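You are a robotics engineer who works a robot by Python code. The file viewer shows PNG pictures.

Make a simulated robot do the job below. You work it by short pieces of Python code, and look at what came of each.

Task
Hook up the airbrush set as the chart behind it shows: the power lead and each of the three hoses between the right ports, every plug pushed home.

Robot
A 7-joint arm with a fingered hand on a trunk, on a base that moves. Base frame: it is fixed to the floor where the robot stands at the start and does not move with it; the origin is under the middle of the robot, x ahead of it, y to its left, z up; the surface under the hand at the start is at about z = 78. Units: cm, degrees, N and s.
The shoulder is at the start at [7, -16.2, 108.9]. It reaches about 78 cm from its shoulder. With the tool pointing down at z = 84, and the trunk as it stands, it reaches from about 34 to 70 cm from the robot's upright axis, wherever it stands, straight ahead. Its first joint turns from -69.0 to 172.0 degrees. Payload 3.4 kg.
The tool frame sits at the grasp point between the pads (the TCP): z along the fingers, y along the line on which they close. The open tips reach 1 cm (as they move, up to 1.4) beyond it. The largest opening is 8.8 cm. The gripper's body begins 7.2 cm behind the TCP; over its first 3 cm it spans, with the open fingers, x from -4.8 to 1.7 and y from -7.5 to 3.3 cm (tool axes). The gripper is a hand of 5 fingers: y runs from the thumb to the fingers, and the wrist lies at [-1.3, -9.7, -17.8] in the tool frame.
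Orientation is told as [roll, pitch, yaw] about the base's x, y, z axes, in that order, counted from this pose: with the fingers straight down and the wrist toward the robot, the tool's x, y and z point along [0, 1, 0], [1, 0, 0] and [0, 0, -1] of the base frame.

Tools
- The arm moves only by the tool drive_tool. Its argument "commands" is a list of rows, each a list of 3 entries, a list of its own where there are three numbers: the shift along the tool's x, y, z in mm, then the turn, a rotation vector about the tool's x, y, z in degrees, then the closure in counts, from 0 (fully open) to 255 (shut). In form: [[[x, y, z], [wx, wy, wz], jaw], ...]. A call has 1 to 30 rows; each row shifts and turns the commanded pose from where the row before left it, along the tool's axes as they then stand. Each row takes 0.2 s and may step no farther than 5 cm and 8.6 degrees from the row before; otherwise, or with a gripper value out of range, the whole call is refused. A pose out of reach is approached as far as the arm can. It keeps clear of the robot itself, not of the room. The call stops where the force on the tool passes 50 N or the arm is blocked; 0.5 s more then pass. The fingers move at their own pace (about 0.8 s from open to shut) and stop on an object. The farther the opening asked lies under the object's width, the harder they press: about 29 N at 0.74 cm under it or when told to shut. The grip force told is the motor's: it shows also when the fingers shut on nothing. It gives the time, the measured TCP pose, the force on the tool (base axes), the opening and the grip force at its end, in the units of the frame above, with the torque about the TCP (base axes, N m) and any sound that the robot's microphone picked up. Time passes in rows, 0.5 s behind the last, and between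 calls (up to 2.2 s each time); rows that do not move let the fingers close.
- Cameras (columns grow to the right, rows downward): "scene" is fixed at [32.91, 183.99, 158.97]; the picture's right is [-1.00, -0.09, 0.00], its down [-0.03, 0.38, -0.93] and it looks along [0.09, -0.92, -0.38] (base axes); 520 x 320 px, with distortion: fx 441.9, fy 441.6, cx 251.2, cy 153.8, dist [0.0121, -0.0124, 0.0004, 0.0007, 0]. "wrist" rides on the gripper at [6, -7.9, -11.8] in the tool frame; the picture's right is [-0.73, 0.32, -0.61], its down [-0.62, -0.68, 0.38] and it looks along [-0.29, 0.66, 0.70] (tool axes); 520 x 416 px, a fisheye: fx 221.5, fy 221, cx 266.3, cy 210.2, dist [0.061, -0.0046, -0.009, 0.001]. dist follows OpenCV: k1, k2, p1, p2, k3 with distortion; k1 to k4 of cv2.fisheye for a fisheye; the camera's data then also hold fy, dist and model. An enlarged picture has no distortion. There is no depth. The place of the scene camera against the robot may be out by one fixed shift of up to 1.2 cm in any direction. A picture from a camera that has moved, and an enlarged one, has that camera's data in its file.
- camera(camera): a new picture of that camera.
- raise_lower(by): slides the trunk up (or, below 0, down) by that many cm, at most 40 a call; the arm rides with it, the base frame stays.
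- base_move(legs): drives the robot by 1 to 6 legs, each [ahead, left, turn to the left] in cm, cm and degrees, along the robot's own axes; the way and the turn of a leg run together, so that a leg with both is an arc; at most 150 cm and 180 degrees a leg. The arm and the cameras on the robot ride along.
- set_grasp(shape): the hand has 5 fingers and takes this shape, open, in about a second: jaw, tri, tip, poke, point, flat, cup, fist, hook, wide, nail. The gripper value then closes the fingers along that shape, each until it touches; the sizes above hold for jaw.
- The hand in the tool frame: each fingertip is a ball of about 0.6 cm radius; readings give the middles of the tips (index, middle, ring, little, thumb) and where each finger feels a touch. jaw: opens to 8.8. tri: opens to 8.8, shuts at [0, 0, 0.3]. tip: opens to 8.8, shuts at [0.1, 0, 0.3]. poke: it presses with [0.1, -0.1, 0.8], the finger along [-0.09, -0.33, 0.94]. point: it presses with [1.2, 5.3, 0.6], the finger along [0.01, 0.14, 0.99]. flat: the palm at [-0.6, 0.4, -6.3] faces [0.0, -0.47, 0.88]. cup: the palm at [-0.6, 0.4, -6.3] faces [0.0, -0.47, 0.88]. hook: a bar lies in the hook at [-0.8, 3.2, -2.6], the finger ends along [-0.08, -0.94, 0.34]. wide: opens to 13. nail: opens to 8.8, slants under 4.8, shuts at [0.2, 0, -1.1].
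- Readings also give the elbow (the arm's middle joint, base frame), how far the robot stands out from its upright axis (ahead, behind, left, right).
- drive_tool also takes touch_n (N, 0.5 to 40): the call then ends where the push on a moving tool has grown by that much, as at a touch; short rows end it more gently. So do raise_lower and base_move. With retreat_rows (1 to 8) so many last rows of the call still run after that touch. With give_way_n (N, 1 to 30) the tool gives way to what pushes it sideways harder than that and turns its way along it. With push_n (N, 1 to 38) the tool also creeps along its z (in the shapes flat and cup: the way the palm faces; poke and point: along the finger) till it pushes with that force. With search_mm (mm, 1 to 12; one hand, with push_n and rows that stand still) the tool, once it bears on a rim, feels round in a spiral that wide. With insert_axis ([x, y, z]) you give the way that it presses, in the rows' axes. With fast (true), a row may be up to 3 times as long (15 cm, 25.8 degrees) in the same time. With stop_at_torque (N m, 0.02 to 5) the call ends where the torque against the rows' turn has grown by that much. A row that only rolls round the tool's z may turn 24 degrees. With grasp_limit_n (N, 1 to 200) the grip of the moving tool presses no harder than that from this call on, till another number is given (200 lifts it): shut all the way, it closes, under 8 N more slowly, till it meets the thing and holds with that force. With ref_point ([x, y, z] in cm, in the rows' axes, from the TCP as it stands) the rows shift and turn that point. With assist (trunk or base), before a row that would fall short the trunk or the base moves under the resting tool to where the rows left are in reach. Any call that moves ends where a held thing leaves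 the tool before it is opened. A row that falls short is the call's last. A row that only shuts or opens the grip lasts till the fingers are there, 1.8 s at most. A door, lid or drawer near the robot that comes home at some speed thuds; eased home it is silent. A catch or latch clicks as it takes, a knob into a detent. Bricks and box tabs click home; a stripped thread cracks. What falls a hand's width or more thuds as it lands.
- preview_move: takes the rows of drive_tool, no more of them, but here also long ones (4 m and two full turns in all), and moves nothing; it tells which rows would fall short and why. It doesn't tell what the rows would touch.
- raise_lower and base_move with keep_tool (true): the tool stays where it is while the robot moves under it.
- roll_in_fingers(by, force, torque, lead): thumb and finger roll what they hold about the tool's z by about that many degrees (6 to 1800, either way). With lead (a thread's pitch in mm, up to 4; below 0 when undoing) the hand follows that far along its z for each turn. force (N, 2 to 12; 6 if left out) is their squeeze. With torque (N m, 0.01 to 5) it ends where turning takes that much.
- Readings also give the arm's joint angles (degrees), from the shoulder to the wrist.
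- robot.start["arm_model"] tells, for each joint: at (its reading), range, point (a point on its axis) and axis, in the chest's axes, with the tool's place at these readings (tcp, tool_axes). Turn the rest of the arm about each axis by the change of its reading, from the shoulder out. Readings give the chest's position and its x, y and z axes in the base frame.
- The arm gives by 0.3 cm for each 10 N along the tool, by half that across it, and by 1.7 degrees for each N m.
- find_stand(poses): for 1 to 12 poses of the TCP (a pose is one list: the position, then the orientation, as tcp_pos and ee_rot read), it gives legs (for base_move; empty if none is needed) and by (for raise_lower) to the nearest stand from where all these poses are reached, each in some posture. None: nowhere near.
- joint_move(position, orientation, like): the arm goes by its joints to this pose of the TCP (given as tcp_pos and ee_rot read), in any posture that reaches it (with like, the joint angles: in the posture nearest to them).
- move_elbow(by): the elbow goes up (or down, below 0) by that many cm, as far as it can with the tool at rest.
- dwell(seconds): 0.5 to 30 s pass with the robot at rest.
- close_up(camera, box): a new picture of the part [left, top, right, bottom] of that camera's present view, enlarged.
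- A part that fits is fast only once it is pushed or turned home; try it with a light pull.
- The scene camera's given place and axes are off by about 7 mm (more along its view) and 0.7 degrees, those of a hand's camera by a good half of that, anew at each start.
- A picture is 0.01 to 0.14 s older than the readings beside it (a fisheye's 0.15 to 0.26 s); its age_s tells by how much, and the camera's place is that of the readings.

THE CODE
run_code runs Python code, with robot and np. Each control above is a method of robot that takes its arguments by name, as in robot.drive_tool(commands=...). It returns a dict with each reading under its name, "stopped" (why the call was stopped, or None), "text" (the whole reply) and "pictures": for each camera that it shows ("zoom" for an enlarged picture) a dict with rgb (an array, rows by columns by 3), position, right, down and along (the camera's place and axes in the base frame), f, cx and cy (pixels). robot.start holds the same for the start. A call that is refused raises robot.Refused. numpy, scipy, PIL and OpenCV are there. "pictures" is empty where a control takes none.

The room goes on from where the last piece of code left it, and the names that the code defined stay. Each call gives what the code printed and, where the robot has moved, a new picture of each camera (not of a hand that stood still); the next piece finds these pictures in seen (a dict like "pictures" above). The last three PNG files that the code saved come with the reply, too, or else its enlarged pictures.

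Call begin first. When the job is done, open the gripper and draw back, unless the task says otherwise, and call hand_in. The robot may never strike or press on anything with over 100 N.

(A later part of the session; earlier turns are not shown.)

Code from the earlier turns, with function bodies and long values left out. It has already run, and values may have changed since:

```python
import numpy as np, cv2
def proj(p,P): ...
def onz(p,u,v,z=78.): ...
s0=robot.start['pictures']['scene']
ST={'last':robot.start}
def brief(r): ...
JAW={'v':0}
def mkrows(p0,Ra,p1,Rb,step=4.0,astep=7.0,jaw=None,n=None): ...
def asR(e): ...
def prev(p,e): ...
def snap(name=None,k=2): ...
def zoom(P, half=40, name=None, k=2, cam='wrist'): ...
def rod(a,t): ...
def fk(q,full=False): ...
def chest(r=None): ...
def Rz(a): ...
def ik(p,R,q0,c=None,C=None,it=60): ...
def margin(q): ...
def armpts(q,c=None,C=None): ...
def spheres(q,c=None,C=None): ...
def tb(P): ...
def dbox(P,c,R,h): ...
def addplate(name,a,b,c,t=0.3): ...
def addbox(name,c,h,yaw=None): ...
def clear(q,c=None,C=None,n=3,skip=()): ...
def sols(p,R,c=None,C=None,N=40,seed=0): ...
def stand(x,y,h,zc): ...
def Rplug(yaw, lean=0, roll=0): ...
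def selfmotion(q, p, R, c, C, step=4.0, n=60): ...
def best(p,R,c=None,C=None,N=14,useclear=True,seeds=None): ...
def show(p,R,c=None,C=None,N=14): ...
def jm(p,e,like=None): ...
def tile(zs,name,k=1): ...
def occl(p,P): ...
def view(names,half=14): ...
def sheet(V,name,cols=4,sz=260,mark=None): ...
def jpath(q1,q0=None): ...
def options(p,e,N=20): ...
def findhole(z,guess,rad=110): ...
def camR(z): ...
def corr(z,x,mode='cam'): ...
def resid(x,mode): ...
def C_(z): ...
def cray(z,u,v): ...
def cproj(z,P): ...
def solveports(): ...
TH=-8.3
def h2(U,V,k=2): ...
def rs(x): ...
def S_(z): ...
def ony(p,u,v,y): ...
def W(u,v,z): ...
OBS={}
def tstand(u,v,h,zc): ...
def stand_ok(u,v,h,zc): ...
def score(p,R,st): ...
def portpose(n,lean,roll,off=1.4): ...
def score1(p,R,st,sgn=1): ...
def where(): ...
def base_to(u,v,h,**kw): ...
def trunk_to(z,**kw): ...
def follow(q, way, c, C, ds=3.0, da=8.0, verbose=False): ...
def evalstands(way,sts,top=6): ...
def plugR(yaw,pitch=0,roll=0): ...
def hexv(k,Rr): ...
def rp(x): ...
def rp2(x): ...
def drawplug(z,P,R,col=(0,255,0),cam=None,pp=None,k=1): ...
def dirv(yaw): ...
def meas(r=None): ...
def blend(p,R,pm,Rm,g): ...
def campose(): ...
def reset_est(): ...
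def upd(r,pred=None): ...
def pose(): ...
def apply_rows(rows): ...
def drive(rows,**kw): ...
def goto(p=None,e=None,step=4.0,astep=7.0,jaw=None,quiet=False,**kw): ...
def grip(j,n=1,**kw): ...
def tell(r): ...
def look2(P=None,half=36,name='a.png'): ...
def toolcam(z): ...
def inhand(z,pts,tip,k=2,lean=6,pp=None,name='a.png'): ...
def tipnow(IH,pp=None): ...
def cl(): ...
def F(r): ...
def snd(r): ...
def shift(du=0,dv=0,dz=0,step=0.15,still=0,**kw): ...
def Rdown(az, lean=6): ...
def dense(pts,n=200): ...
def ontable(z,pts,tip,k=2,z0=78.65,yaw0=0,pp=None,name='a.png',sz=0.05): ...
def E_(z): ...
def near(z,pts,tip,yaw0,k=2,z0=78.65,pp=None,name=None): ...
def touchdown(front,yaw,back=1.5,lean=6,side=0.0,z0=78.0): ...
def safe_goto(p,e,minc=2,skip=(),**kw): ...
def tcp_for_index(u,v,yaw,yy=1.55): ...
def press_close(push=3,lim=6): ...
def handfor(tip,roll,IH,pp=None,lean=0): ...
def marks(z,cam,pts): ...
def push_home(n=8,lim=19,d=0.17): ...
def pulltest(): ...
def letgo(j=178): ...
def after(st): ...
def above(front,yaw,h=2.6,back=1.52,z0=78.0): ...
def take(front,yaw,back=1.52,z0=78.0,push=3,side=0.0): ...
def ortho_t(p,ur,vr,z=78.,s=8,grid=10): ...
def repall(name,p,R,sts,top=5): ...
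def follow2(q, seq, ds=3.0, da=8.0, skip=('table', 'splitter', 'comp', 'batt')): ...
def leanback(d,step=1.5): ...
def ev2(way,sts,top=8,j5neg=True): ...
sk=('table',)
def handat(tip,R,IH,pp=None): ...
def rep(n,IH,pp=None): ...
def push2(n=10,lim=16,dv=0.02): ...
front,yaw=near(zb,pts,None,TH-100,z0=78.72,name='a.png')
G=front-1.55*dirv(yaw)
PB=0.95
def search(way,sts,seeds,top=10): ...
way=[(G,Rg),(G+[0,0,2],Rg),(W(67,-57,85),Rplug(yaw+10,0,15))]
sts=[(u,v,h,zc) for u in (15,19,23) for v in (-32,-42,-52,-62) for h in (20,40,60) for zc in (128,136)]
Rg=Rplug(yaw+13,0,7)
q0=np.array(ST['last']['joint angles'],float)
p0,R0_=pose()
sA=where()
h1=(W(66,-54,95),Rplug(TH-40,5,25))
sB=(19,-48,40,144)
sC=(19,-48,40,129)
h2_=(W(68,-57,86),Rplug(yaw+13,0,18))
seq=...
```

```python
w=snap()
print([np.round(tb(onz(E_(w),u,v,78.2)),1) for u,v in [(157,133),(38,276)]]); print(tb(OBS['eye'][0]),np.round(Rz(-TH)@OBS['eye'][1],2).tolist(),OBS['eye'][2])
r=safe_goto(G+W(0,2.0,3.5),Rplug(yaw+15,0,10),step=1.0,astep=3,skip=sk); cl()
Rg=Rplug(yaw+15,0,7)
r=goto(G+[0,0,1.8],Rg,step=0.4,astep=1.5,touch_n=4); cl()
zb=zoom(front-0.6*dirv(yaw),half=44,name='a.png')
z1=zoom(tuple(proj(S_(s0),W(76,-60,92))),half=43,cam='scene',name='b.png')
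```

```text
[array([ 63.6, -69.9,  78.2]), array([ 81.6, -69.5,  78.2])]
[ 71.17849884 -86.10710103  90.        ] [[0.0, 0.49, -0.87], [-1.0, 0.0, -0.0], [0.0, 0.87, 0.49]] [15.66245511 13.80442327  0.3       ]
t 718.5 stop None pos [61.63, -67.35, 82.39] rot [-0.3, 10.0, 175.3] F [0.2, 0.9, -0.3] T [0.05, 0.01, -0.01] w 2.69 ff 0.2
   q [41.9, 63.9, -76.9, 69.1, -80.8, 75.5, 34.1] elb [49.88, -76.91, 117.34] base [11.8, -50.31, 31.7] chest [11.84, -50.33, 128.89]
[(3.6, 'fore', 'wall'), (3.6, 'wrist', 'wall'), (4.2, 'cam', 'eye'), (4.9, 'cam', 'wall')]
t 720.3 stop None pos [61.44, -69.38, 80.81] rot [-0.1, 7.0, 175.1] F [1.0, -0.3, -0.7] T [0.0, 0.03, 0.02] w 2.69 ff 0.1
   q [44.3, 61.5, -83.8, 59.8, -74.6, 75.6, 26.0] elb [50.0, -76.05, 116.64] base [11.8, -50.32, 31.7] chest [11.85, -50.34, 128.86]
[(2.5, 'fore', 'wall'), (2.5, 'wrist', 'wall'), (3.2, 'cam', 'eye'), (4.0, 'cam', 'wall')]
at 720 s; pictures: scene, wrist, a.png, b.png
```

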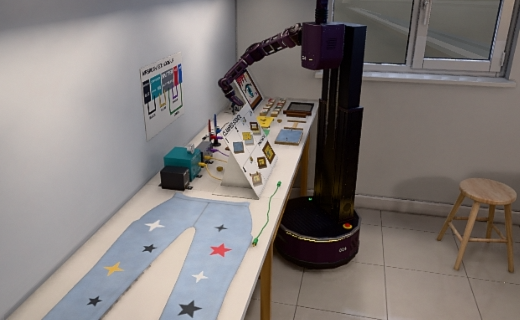

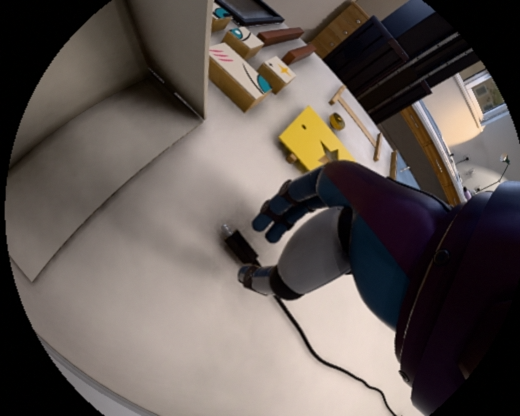

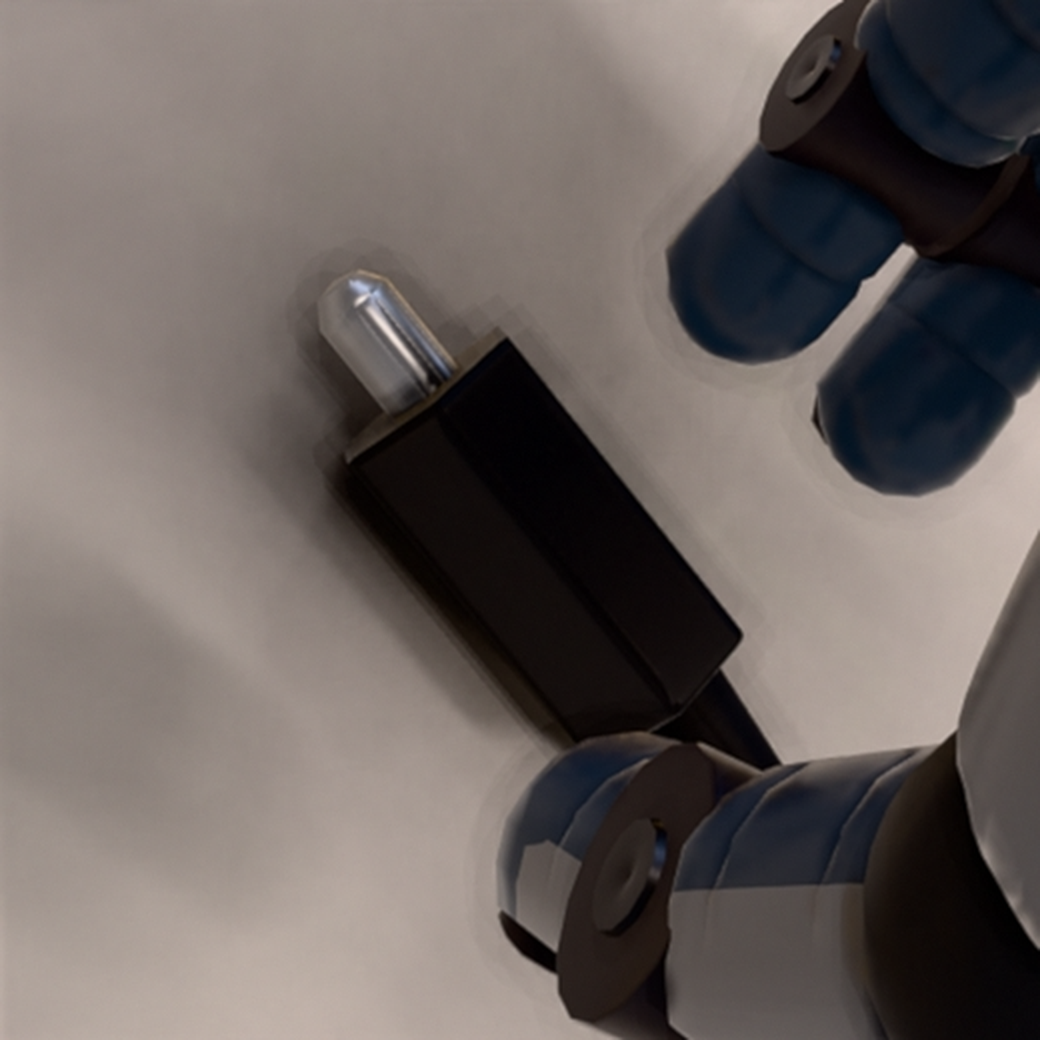

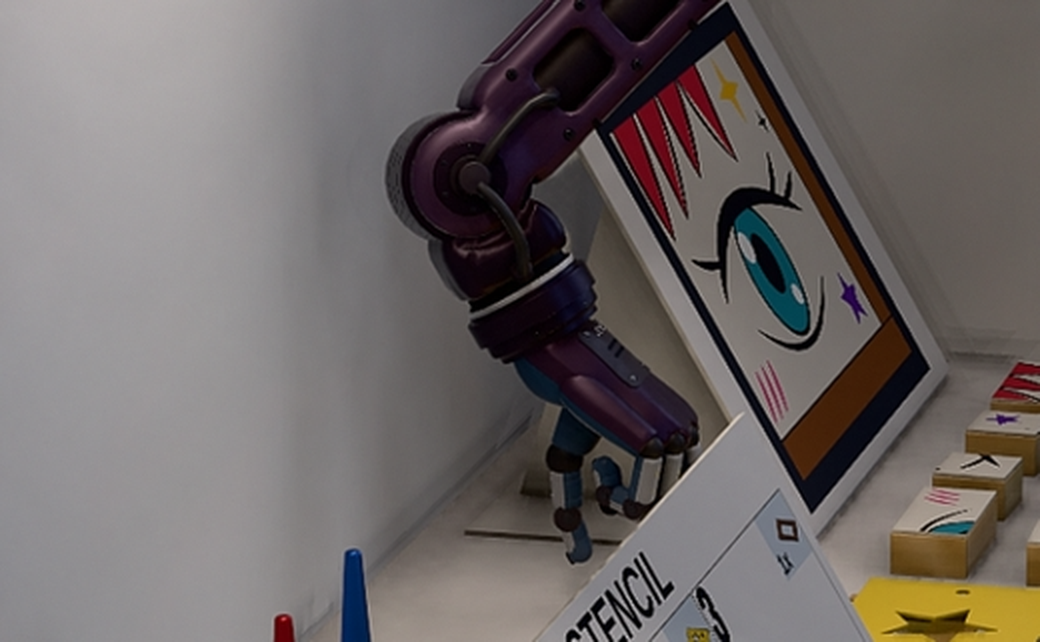

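```python
front,yaw2=near(zb,[(2,0,(508,336)),(2,1,(742,636)),(1,0,(436,403)),(1,1,(675,712)),(0,0,(348,462))],(341,282),yaw,z0=78.72,pp=PB)
G=front-1.55*dirv(yaw2)
def take2(G,Rg,z0=78.0,push=3):
    r=goto([G[0],G[1],z0+2.2],Rg,step=0.3,astep=1.5,touch_n=3,quiet=True)
    r=goto([G[0],G[1],z0+0.5],Rg,step=0.15,touch_n=3,quiet=True); print('tcp',np.round(pose()[0],2),'want',np.round(G,2)); tell(r)
    r=drive([[[0,0,0],[0,0,0],JAW['v']]]*4,push_n=push); print(np.round(pose()[0],2)); tell(r)
    r=press_close(push,14); r=grip(255,3); tell(r)
    return zoom(pose()[0]+pose()[1]@[1.0,0,0.4],half=36,name='a.png')
a=take2(G,Rplug(yaw+15,0,6)); cl()
```

```text
front [ 60.8  -71.2   78.73] table [ 70.44 -61.67  78.73] in tool [1.77 0.53 2.  ] yaw,pitch,roll [-111.    -1.3    2.6] res [ 0.5  0.6 -0.1  0.3 -0.5  0.1 -0.1 -0.5  1.  -0.2 -0.8 -0.2  0.2 -0.4
  0.1]
t 723.9 stop stopped in row 10: the force on the tool changed by as much as was asked; the commanded pose now lies on the row's line, as far along as the tool got pos [61.5, -69.74, 79.16] rot [0.0, 6.1, 175.2] F [0.6, -0.5, 0.3] T [-0.01, 0.04, 0.03] w 2.72 ff 0.0
   q [45.2, 58.2, -88.1, 53.1, -71.2, 75.0, 21.9] elb [50.64, -74.3, 115.74] base [11.8, -50.32, 31.7] chest [11.99, -50.35, 128.86]
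tcp [ 61.3  -69.75  79.16] want [ 61.35 -69.75  78.73]
w 2.72 ff 0.0 F [0.6, -0.5, 0.3] tips [[0.7, 1.86, 0.37], [-0.82, 1.95, 0.33], [-0.06, -2.01, 0.16]] touch None []
[ 61.21 -69.71  79.25]
w 2.57 ff 0.1 F [-0.6, 0.4, 4.3] tips [[0.66, 1.82, 0.35], [-0.82, 1.95, 0.33], [-0.06, -2.01, 0.16]] touch [[0.58, 1.92, 1.1], None, None, None, None] []
None [ 70.86 -60.1   79.01]
w 1.18 ff 14.1 F [0.5, -0.7, 3.7] tips [[0.66, 1.06, 0.21], [-0.88, 0.57, 0.29], [0.04, -1.44, 0.27]] touch [[0.79, 0.65, 0.5], [-0.77, 0.33, 0.37], None, None, [-0.02, -1.01, 0.27]] []
w 1.04 ff 14.5 F [0.9, -1.2, 4.1] tips [[0.66, 1.06, 0.21], [-0.88, 0.57, 0.29], [0.04, -1.44, 0.27]] touch [[0.74, 0.63, 0.37], [-0.86, 0.28, 0.33], None, None, [-0.15, -1.03, 0.32]] []
[(1.9, 'fore', 'wall'), (1.9, 'wrist', 'wall'), (3.5, 'cam', 'wall'), (3.9, 'cam', 'eye')]
at 728 s; pictures: scene, wrist, a.png
```

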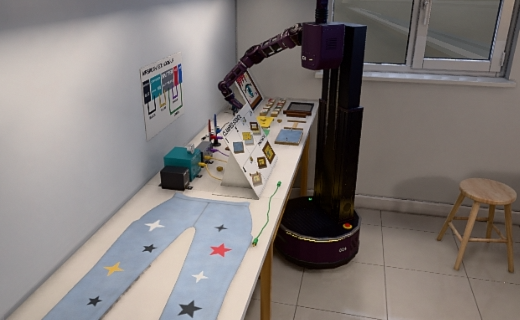

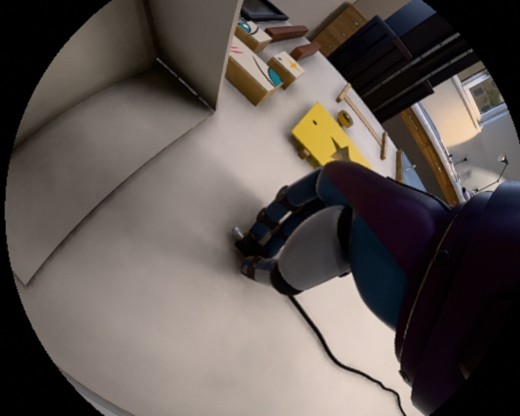

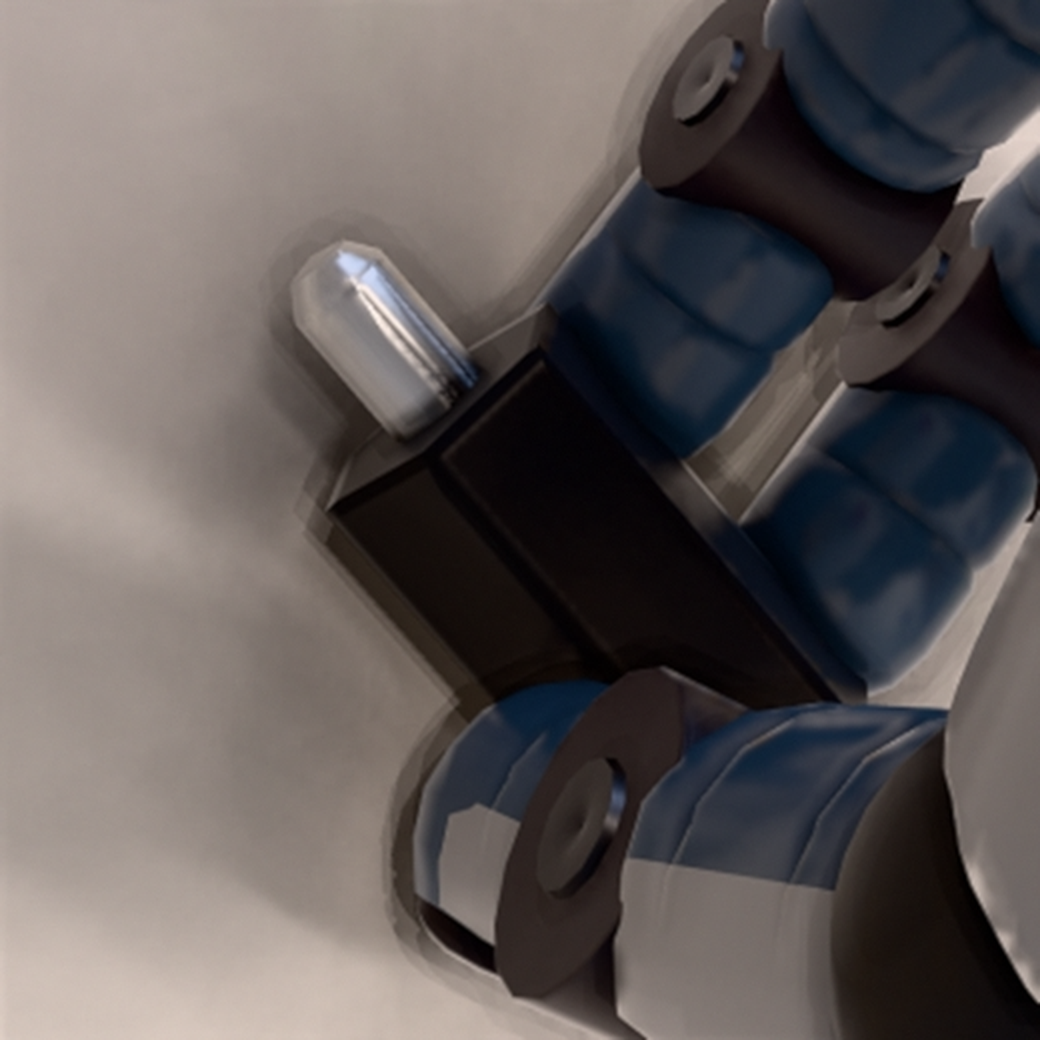

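```python
r=shift(-0.2,0,0.8,step=0.25,still=2); tell(r)
r=shift(-1.5,1.0,1.2,step=0.5,still=2); tell(r)
r=grip(255,5); tell(r)
a=zoom(pose()[0]+pose()[1]@[1.0,0,0.4],half=36,name='a.png')
```

```text
stop: None | tcp [ 70.64 -60.11  79.78] F [ 0.4 -0.6  0.1] w 0.64 ff 7.4 []
w 0.64 ff 7.4 F [0.3, -0.6, 0.1] tips [[0.62, 0.7, 0.29], [-0.67, 0.55, 0.39], [-0.12, -1.16, 0.17]] touch [[0.69, 0.25, 0.43], [-0.49, 0.27, 0.83], None, None, [-0.11, -0.79, 0.42]] []
stop: stopped in row 6: the held thing left the tool; the commanded pose is now the measured one | tcp [ 69.33 -59.32  80.75] F [-0.3  0.2 -0.5] w 0.0 ff 7.3 []
w 0.0 ff 7.3 F [-0.3, 0.2, -0.5] tips [[0.84, 0.52, 0.4], [-0.78, -0.19, 0.17], [0.14, -0.29, 0.18]] touch None []
w 0.0 ff 13.9 F [-0.6, 0.2, 0.0] tips [[0.87, 0.4, 0.44], [-0.83, -0.49, 0.0], [0.19, 0.19, 0.02]] touch None []
at 733 s; pictures: scene, wrist, a.png
```

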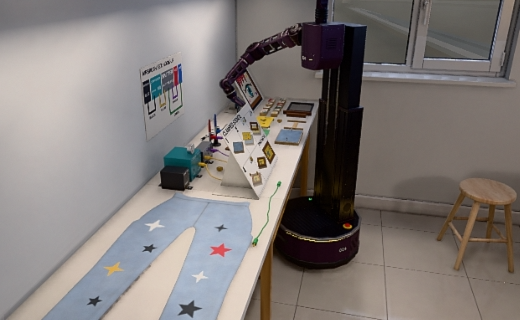

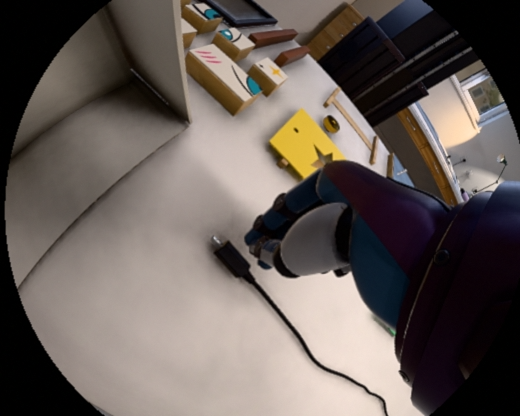

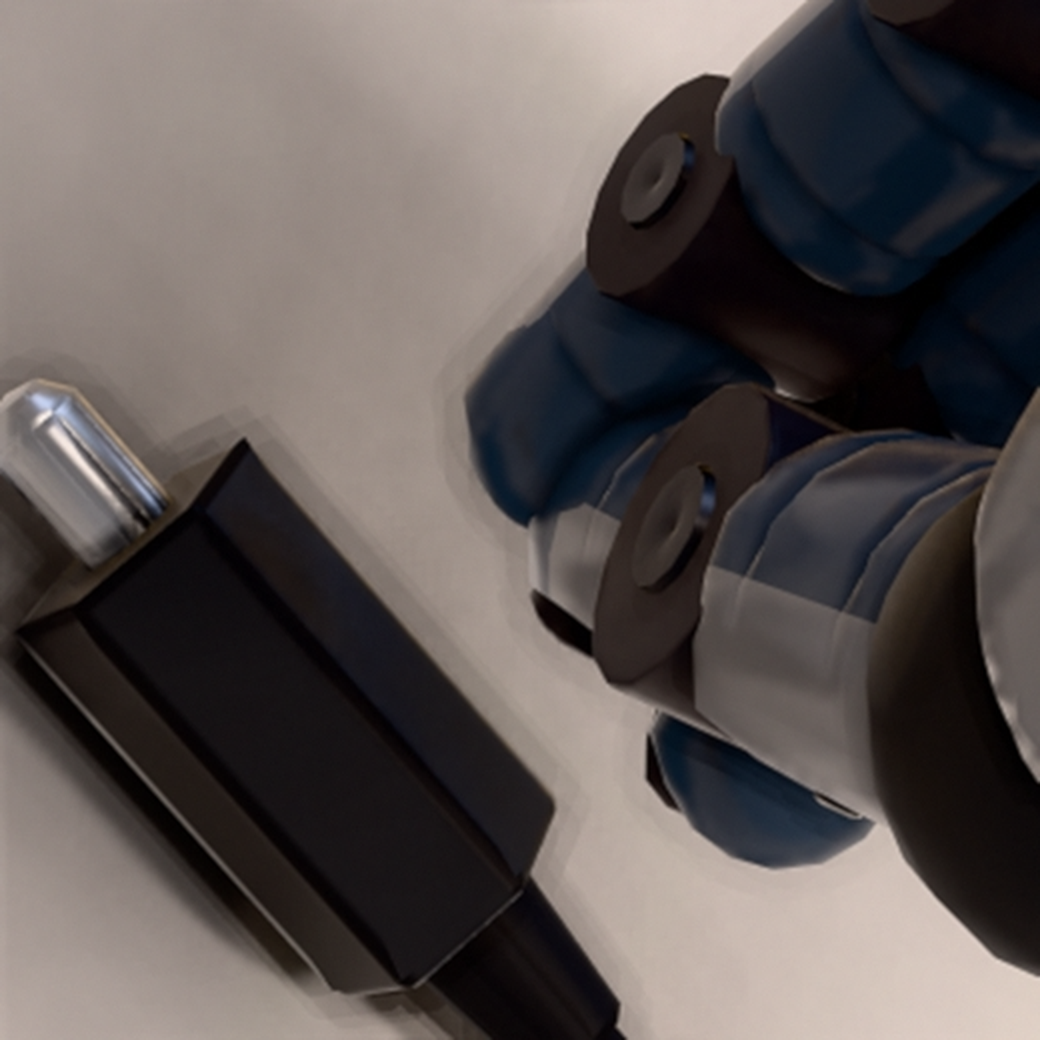

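```python
front,yaw2=near(a,[(3,0,(246,439)),(3,1,(556,803)),(2,0,(203,507)),(2,1,(522,882)),(1,0,(78,612)),(1,1,(412,988)),(0,0,(18,634))],None,yaw,z0=78.72,pp=PB)
r=grip(176,2)
G=front-1.4*dirv(yaw2); Rg=Rplug(yaw+15,0,6)
q,ok=ik(np.array([G[0],G[1],79.1]),Rg,np.array(ST['last']['joint angles'],float)); print(clear(q,skip=sk))
r=goto([G[0],G[1],80.9],Rg,step=0.4,touch_n=3)
r=goto([G[0],G[1],78.6],Rg,step=0.15,touch_n=2.5); tell(r); cl()
a=zoom(pose()[0]+pose()[1]@[0.5,0,0.4],half=44,name='a.png')
```

```text
front [ 60.82 -70.72  78.76] table [ 70.39 -61.2   78.76] in tool [ 1.94 -0.74  2.08] yaw,pitch,roll [-107.6    0.6  -27.9] res [ 0.4  0.6 -0.1 -0.3 -1.   0.3  0.5  0.5  0.8 -0.8 -0.6 -0.7 -0.2  0.5
  0.5  0.2 -0.7]
[(2.2, 'fore', 'wall'), (2.2, 'wrist', 'wall'), (3.7, 'cam', 'eye')]
t 735.2 stop None pos [61.43, -69.31, 80.99] rot [-0.2, 6.1, 175.2] F [-0.2, -0.5, -0.2] T [0.0, 0.02, 0.0] w 2.62 ff 0.1
   q [46.8, 61.0, -87.9, 58.7, -72.2, 75.8, 25.2] elb [50.54, -75.34, 117.1] base [11.8, -50.32, 31.7] chest [11.93, -50.38, 128.78]
t 738.6 stop stopped in row 14: the force on the tool changed by as much as was asked; the commanded pose now lies on the row's line, as far along as the tool got pos [61.2, -69.32, 79.17] rot [-0.1, 6.1, 175.2] F [-0.6, 0.2, -0.6] T [0.0, 0.01, 0.0] w 2.61 ff 0.0
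   q [45.2, 58.3, -87.7, 54.3, -71.7, 74.8, 23.0] elb [50.47, -74.46, 115.91] base [11.8, -50.32, 31.7] chest [11.92, -50.38, 128.78]
w 2.61 ff 0.0 F [-0.6, 0.2, -0.6] tips [[0.73, 1.89, 0.29], [-0.81, 2.0, 0.36], [-0.02, -2.04, 0.31]] touch None []
[(2.2, 'fore', 'wall'), (2.2, 'wrist', 'wall'), (3.9, 'cam', 'eye'), (3.9, 'cam', 'wall')]
at 739 s; pictures: scene, wrist, a.png
```

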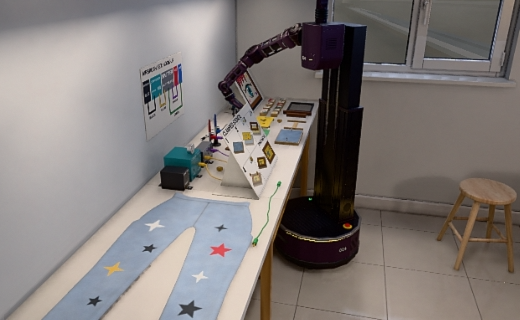

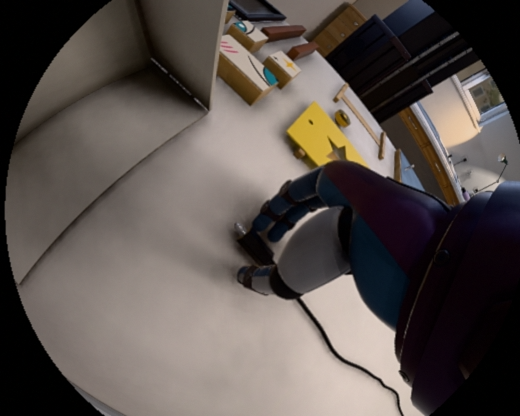

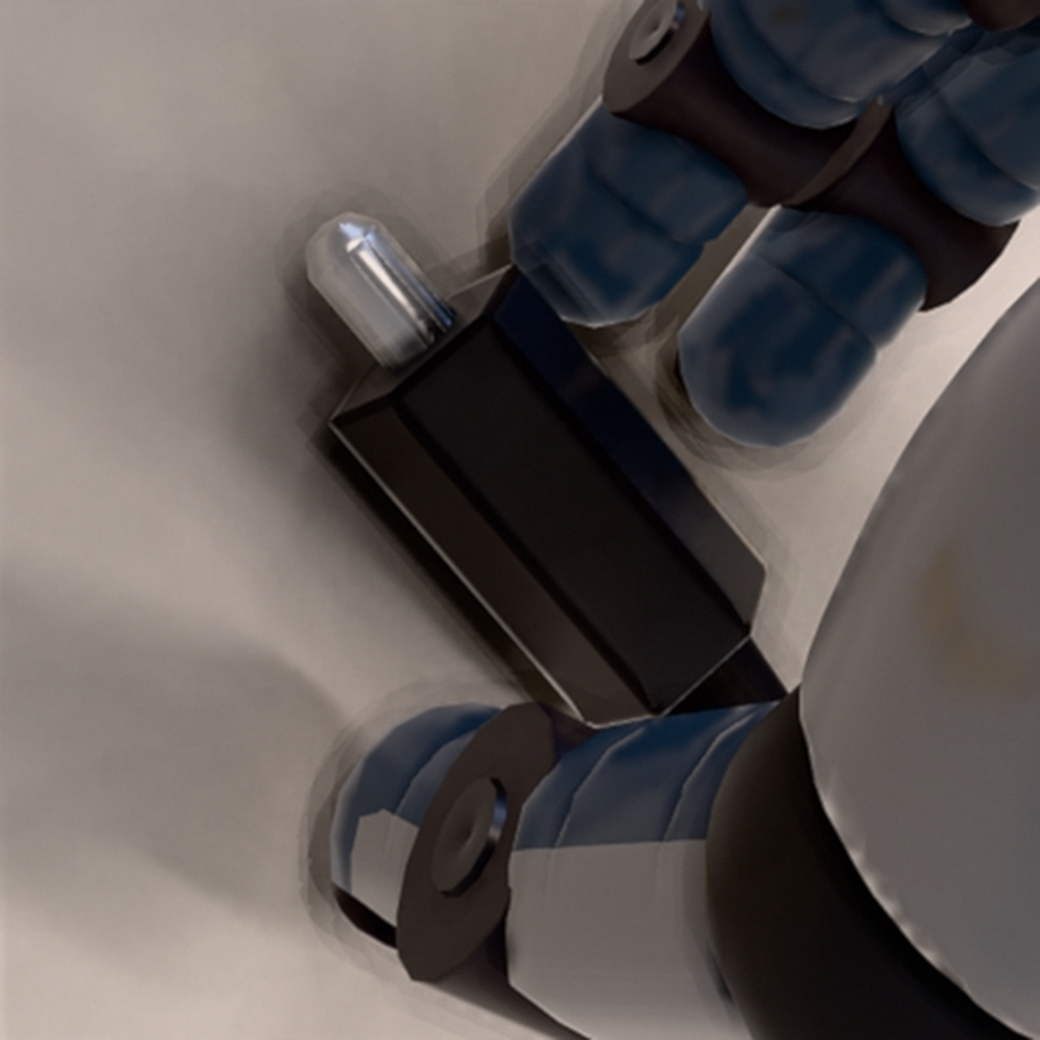

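```python
r=shift(0,0,0.1,still=1)
r=grip(211,2); tell(r)
p,R=pose()
r=goto(p+W(-4.5,1.0,0),Rplug(yaw+17,0,4),step=0.3,astep=1,touch_n=5); tell(r); cl()
r=grip(180,2)
r=shift(0,0,1.8,step=0.4)
p,R=pose()
r=goto(p,Rplug(yaw+17,0,0),astep=2); cl()
zb=zoom(W(*tb(p)[:2],78.7)+0.9*dirv(yaw+17),half=44,name='a.png')
```

```text
stop: None | tcp [ 70.49 -59.79  79.26] F [-0.1  0.4 -0.1] w 2.61 ff 0.1 []
w 1.49 ff 3.9 F [0.6, -0.4, 2.3] tips [[0.71, 1.23, 0.2], [-0.79, 1.19, 0.23], [0.08, -0.93, 0.12]] touch [[0.73, 0.95, 0.39], [-0.83, 0.86, 0.53], None, None, [-0.02, -0.5, 0.41]] []
t 744.0 stop None pos [57.13, -67.64, 79.29] rot [0.3, 4.0, 177.4] F [-0.2, 0.4, 0.6] T [0.02, 0.02, 0.0] w 1.43 ff 0.5
   q [43.6, 62.2, -89.1, 68.6, -74.0, 71.5, 31.0] elb [49.98, -76.31, 116.53] base [11.8, -50.31, 31.7] chest [11.9, -50.38, 128.78]
w 1.43 ff 0.5 F [-0.2, 0.4, 0.6] tips [[0.71, 1.23, 0.2], [-0.68, 1.4, 0.28], [-0.01, -1.33, 0.3]] touch [None, None, None, None, [0.08, -0.81, 0.44]] []
[(3.6, 'cam', 'eye'), (6.1, 'fore', 'wall'), (6.1, 'wrist', 'wall'), (7.7, 'cam', 'wall')]
stop: None | tcp [ 66.07 -58.74  81.05] F [-0.5 -0.3  0.2] w 2.55 ff 0.0 []
t 747.3 stop None pos [57.12, -67.55, 81.08] rot [-0.2, 0.1, 177.2] F [0.7, 0.0, -0.3] T [-0.02, -0.03, -0.03] w 2.55 ff 0.0
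   q [47.4, 62.3, -92.0, 67.1, -69.8, 76.4, 29.1] elb [50.24, -75.86, 117.43] base [11.8, -50.31, 31.7] chest [11.94, -50.36, 128.81]
[(3.7, 'cam', 'eye'), (4.8, 'fore', 'wall'), (4.8, 'wrist', 'wall'), (6.7, 'cam', 'wall')]
at 747 s; pictures: scene, wrist, a.png
```

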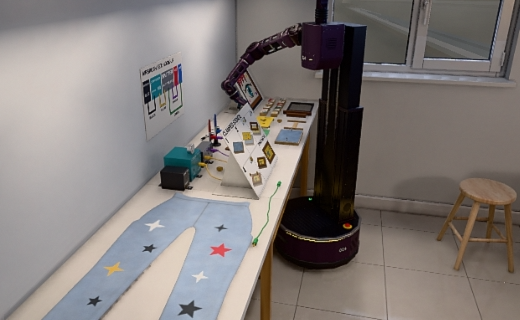

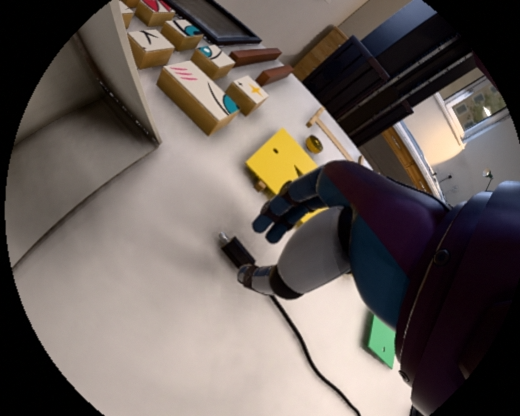

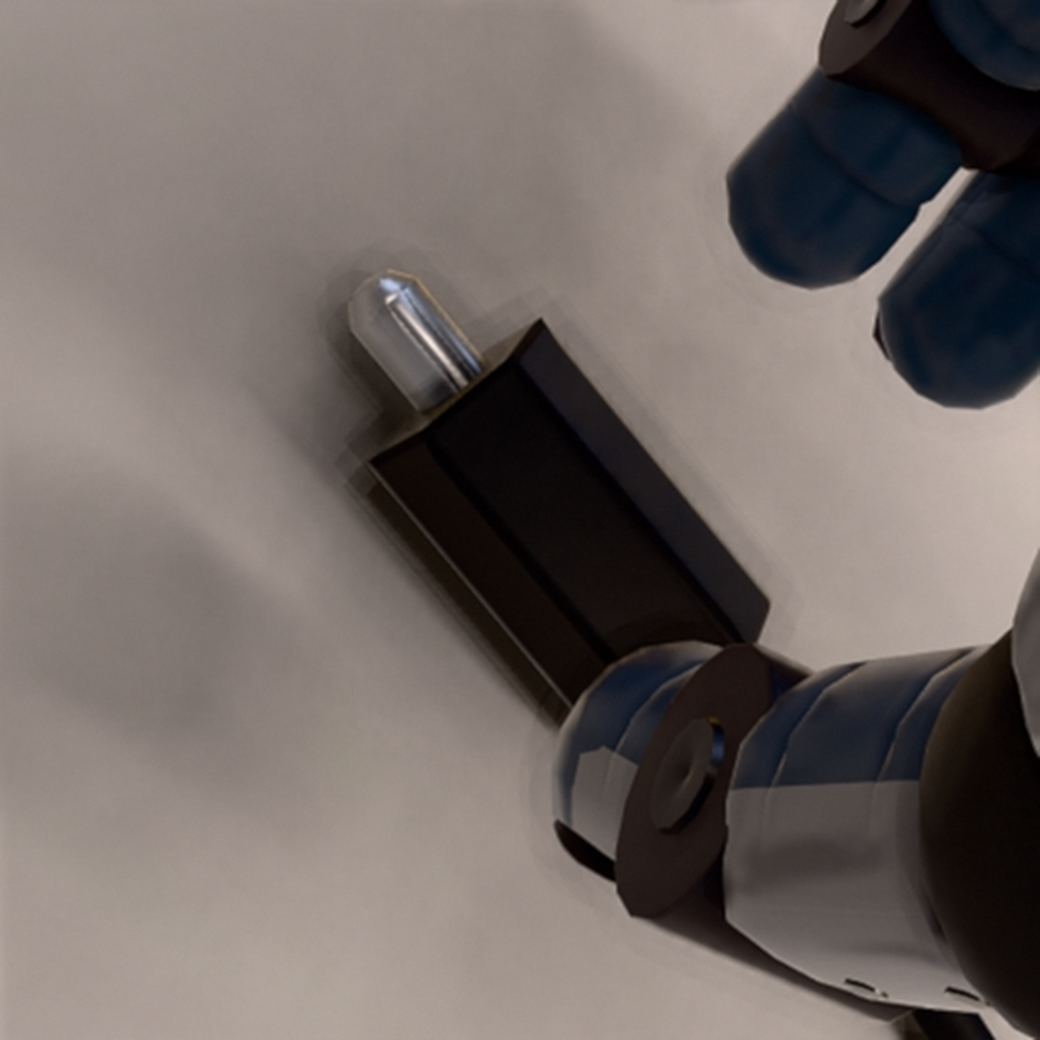

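```python
front,yaw2=near(zb,[(3,0,(542,319)),(3,1,(771,603)),(2,0,(517,364)),(1,0,(425,430)),(0,0,(368,462))],(372,282),yaw,z0=78.74,pp=PB)
G=front-1.55*dirv(yaw2)
a=take2(G,Rplug(yaw2+4,0,-1.5)); cl()
```

```text
front [ 56.77 -69.21  78.71] table [ 66.17 -60.29  78.71] in tool [1.55 0.07 2.35] yaw,pitch,roll [-108.     1.2  -29.1] res [ 0.9  0.3 -0.3  0.2 -0.3 -1.4  0.1  1.3  0.6  0.3 -0.9 -0.8 -0.4  0.4
 -0.7]
t 751.9 stop stopped in row 11: the force on the tool changed by as much as was asked; the commanded pose now lies on the row's line, as far along as the tool got pos [57.34, -67.59, 79.27] rot [0.0, -1.2, 166.0] F [0.6, 0.1, -0.7] T [0.0, -0.01, 0.01] w 2.62 ff 0.0
   q [46.1, 59.4, -94.1, 57.9, -60.0, 74.2, 29.0] elb [50.22, -75.02, 115.88] base [11.8, -50.32, 31.7] chest [11.85, -50.37, 128.48]
tcp [ 57.19 -67.65  79.2 ] want [ 57.25 -67.73  78.71]
w 2.62 ff 0.0 F [0.6, 0.1, -0.7] tips [[0.66, 1.7, 0.26], [-0.77, 1.8, 0.36], [0.0, -2.05, 0.28]] touch None []
[ 57.18 -67.7   79.13]
w 2.62 ff 0.0 F [0.8, 0.7, 4.6] tips [[0.66, 1.7, 0.26], [-0.77, 1.8, 0.36], [0.03, -1.99, 0.25]] touch [None, None, None, None, [0.27, -2.28, 0.96]] []
None [ 66.4  -58.68  79.11]
w 0.94 ff 11.3 F [0.0, -0.6, 5.6] tips [[0.73, 0.97, 0.33], [-0.71, 0.93, 0.27], [0.05, -1.22, 0.18]] touch [[0.64, 0.71, 0.3], [-0.55, 0.54, 0.4], None, None, [-0.01, -0.87, 0.39]] []
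w 1.05 ff 11.9 F [0.2, -1.0, 4.5] tips [[0.73, 0.97, 0.33], [-0.71, 0.93, 0.27], [0.05, -1.22, 0.18]] touch [[0.65, 0.75, 0.38], [-0.69, 0.57, 0.42], None, None, [-0.01, -0.84, 0.46]] []
[(2.3, 'cam', 'eye'), (3.9, 'fore', 'wall'), (3.9, 'wrist', 'wall'), (6.4, 'fore', 'eye')]
at 755 s; pictures: scene, wrist, a.png
```

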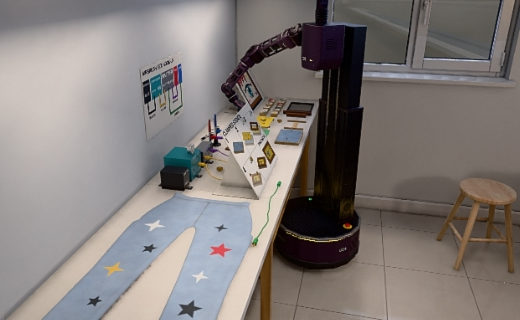

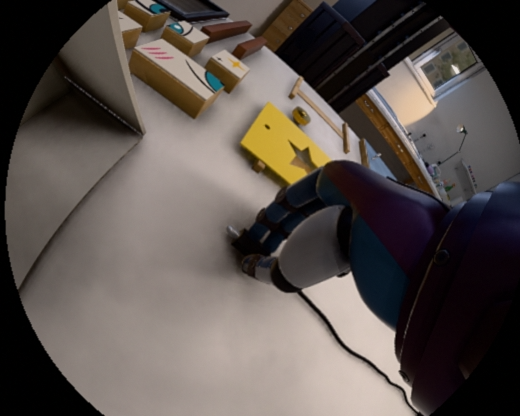

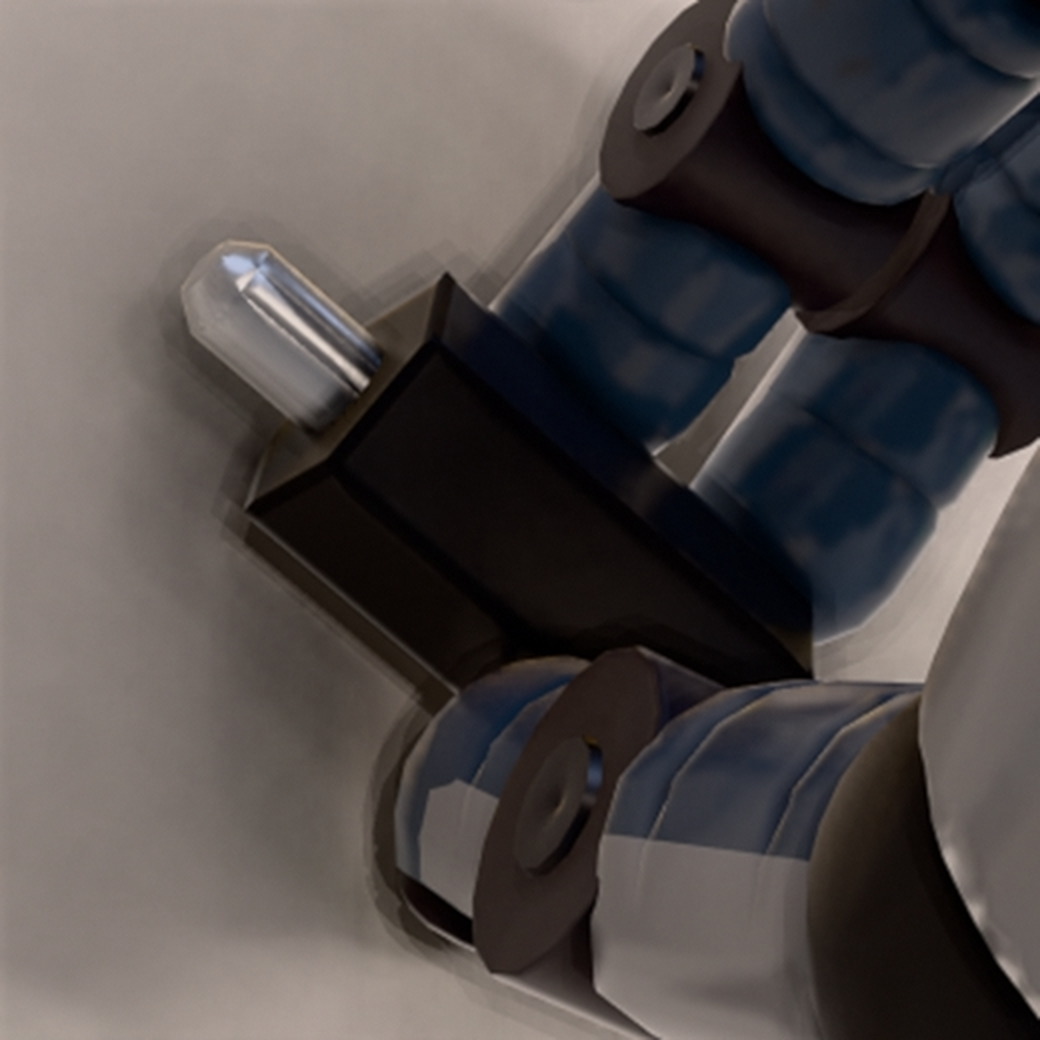

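```python
r=shift(0,0,0.3,step=0.15,still=2); tell(r)
r=shift(0,0,0.3,step=0.15,still=4); tell(r)
r=grip(255,6); tell(r)
a=zoom(pose()[0]+pose()[1]@[1.0,0,0.4],half=36,name='a.png')
```

```text
stop: None | tcp [ 66.41 -58.7   79.34] F [-0.  -0.6 -0.3] w 1.14 ff 5.0 []
w 1.14 ff 5.0 F [-0.1, -0.6, -0.3] tips [[0.73, 0.97, 0.33], [-0.64, 0.91, 0.27], [0.05, -1.22, 0.18]] touch [[0.73, 0.66, 0.55], [-0.71, 0.54, 0.44], None, None, [0.0, -0.81, 0.45]] []
stop: None | tcp [ 66.39 -58.71  79.59] F [-0.3  0.3 -0.4] w 1.11 ff 4.8 []
w 1.11 ff 4.8 F [-0.3, 0.3, -0.4] tips [[0.7, 0.92, 0.32], [-0.7, 0.92, 0.3], [0.02, -1.16, 0.18]] touch [[0.83, 0.47, 0.52], [-0.64, 0.46, 0.5], None, None, [-0.02, -0.71, 0.35]] []
w 1.08 ff 4.9 F [0.5, 0.6, 0.8] tips [[0.7, 0.92, 0.32], [-0.79, 0.77, 0.21], [0.02, -1.16, 0.18]] touch [[0.71, 0.57, 0.49], [-0.72, 0.48, 0.58], None, None, [-0.01, -0.76, 0.49]] []
at 759 s; pictures: scene, wrist, a.png
```

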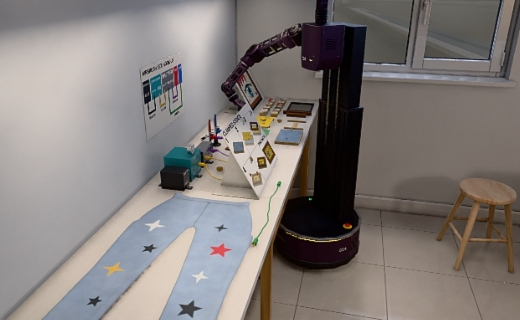

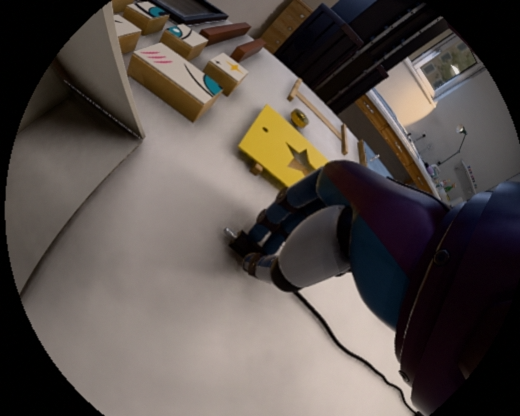

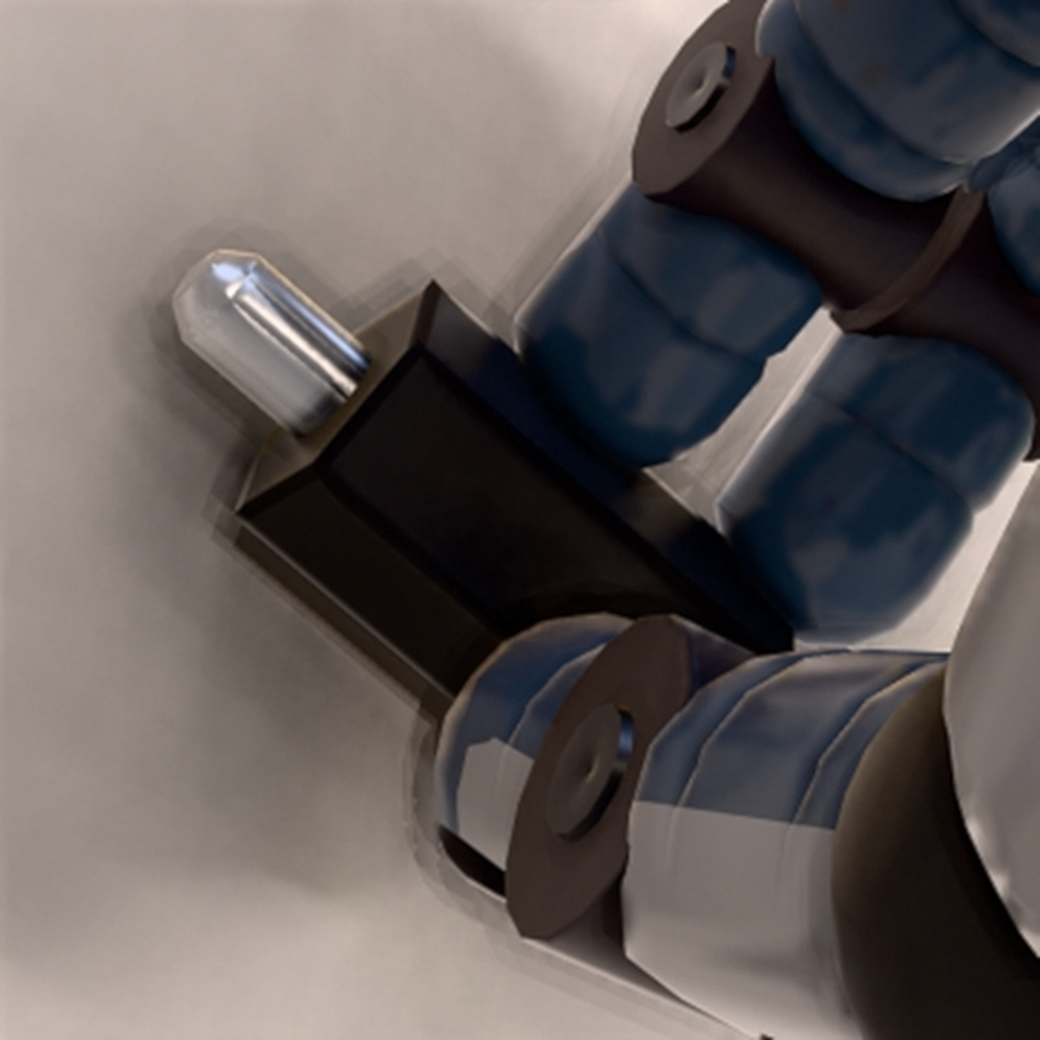

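```python
r=shift(0,0,-0.4,step=0.15,still=1)
r=grip(184,2)
p,R=pose(); r=goto(p,Rplug(yaw2+4,0,-0.5),astep=1,quiet=True)
r=drive([[[0,0,0],[0,0,0],JAW['v']]]*6,push_n=8); print(np.round(pose()[0],2)); tell(r)
r=press_close(8,14); r=drive([[[0,0,0],[0,0,0],255]]*3,push_n=8); tell(r); print(np.round(pose()[0],2))
a=zoom(pose()[0]+pose()[1]@[1.0,0,0.4],half=36,name='b.png')
r=shift(0,0,0.4,step=0.15,still=2); tell(r)
r=shift(0,0,0.4,step=0.15,still=4); tell(r)
a=zoom(pose()[0]+pose()[1]@[1.0,0,0.4],half=36,name='a.png')
```

```text
stop: None | tcp [ 66.36 -58.71  79.19] F [0.6 0.3 6.2] w 1.04 ff 4.9 []
[ 57.25 -67.66  79.09]
w 2.27 ff 0.1 F [0.3, -0.4, 6.7] tips [[0.69, 1.7, 0.39], [-0.8, 1.82, 0.41], [0.04, -1.8, 0.26]] touch [None, None, None, None, [0.41, -2.13, 1.04]] []
None [ 66.57 -58.74  79.11]
w 0.66 ff 13.9 F [2.9, -1.6, 7.6] tips [[0.85, 0.72, 0.36], [-0.73, 0.69, 0.28], [-0.05, -1.57, 0.28]] touch [[0.82, 0.25, 0.32], [-0.73, 0.32, 0.51], None, None, [0.24, -1.59, 0.8]] []
w 0.54 ff 13.8 F [2.2, -1.6, 8.0] tips [[0.74, 0.67, 0.28], [-0.86, 0.69, 0.34], [-0.03, -1.48, 0.33]] touch [[0.69, 0.4, 0.19], [-0.82, 0.31, 0.21], None, None, [0.11, -1.44, 0.61]] []
[ 57.42 -67.75  79.09]
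stop: None | tcp [ 66.48 -58.7   79.3 ] F [ 0.1 -1.   0.4] w 0.52 ff 14.2 []
w 0.52 ff 14.2 F [0.0, -1.0, 0.4] tips [[0.65, 0.72, 0.35], [-0.79, 0.68, 0.31], [-0.04, -1.4, 0.33]] touch [[0.69, 0.44, 0.17], [-0.76, 0.45, 0.24], None, None, [-0.1, -1.14, 0.36]] []
stop: None | tcp [ 66.45 -58.68  79.62] F [ 0.8  0.2 -0.1] w 0.52 ff 13.6 []
w 0.52 ff 13.6 F [0.8, 0.1, -0.1] tips [[0.65, 0.72, 0.35], [-0.79, 0.68, 0.31], [-0.04, -1.4, 0.33]] touch [[0.7, 0.39, 0.24], [-0.81, 0.38, 0.28], None, None, [-0.03, -1.03, 0.48]] []
at 769 s; pictures: scene, wrist, b.png, a.png
```

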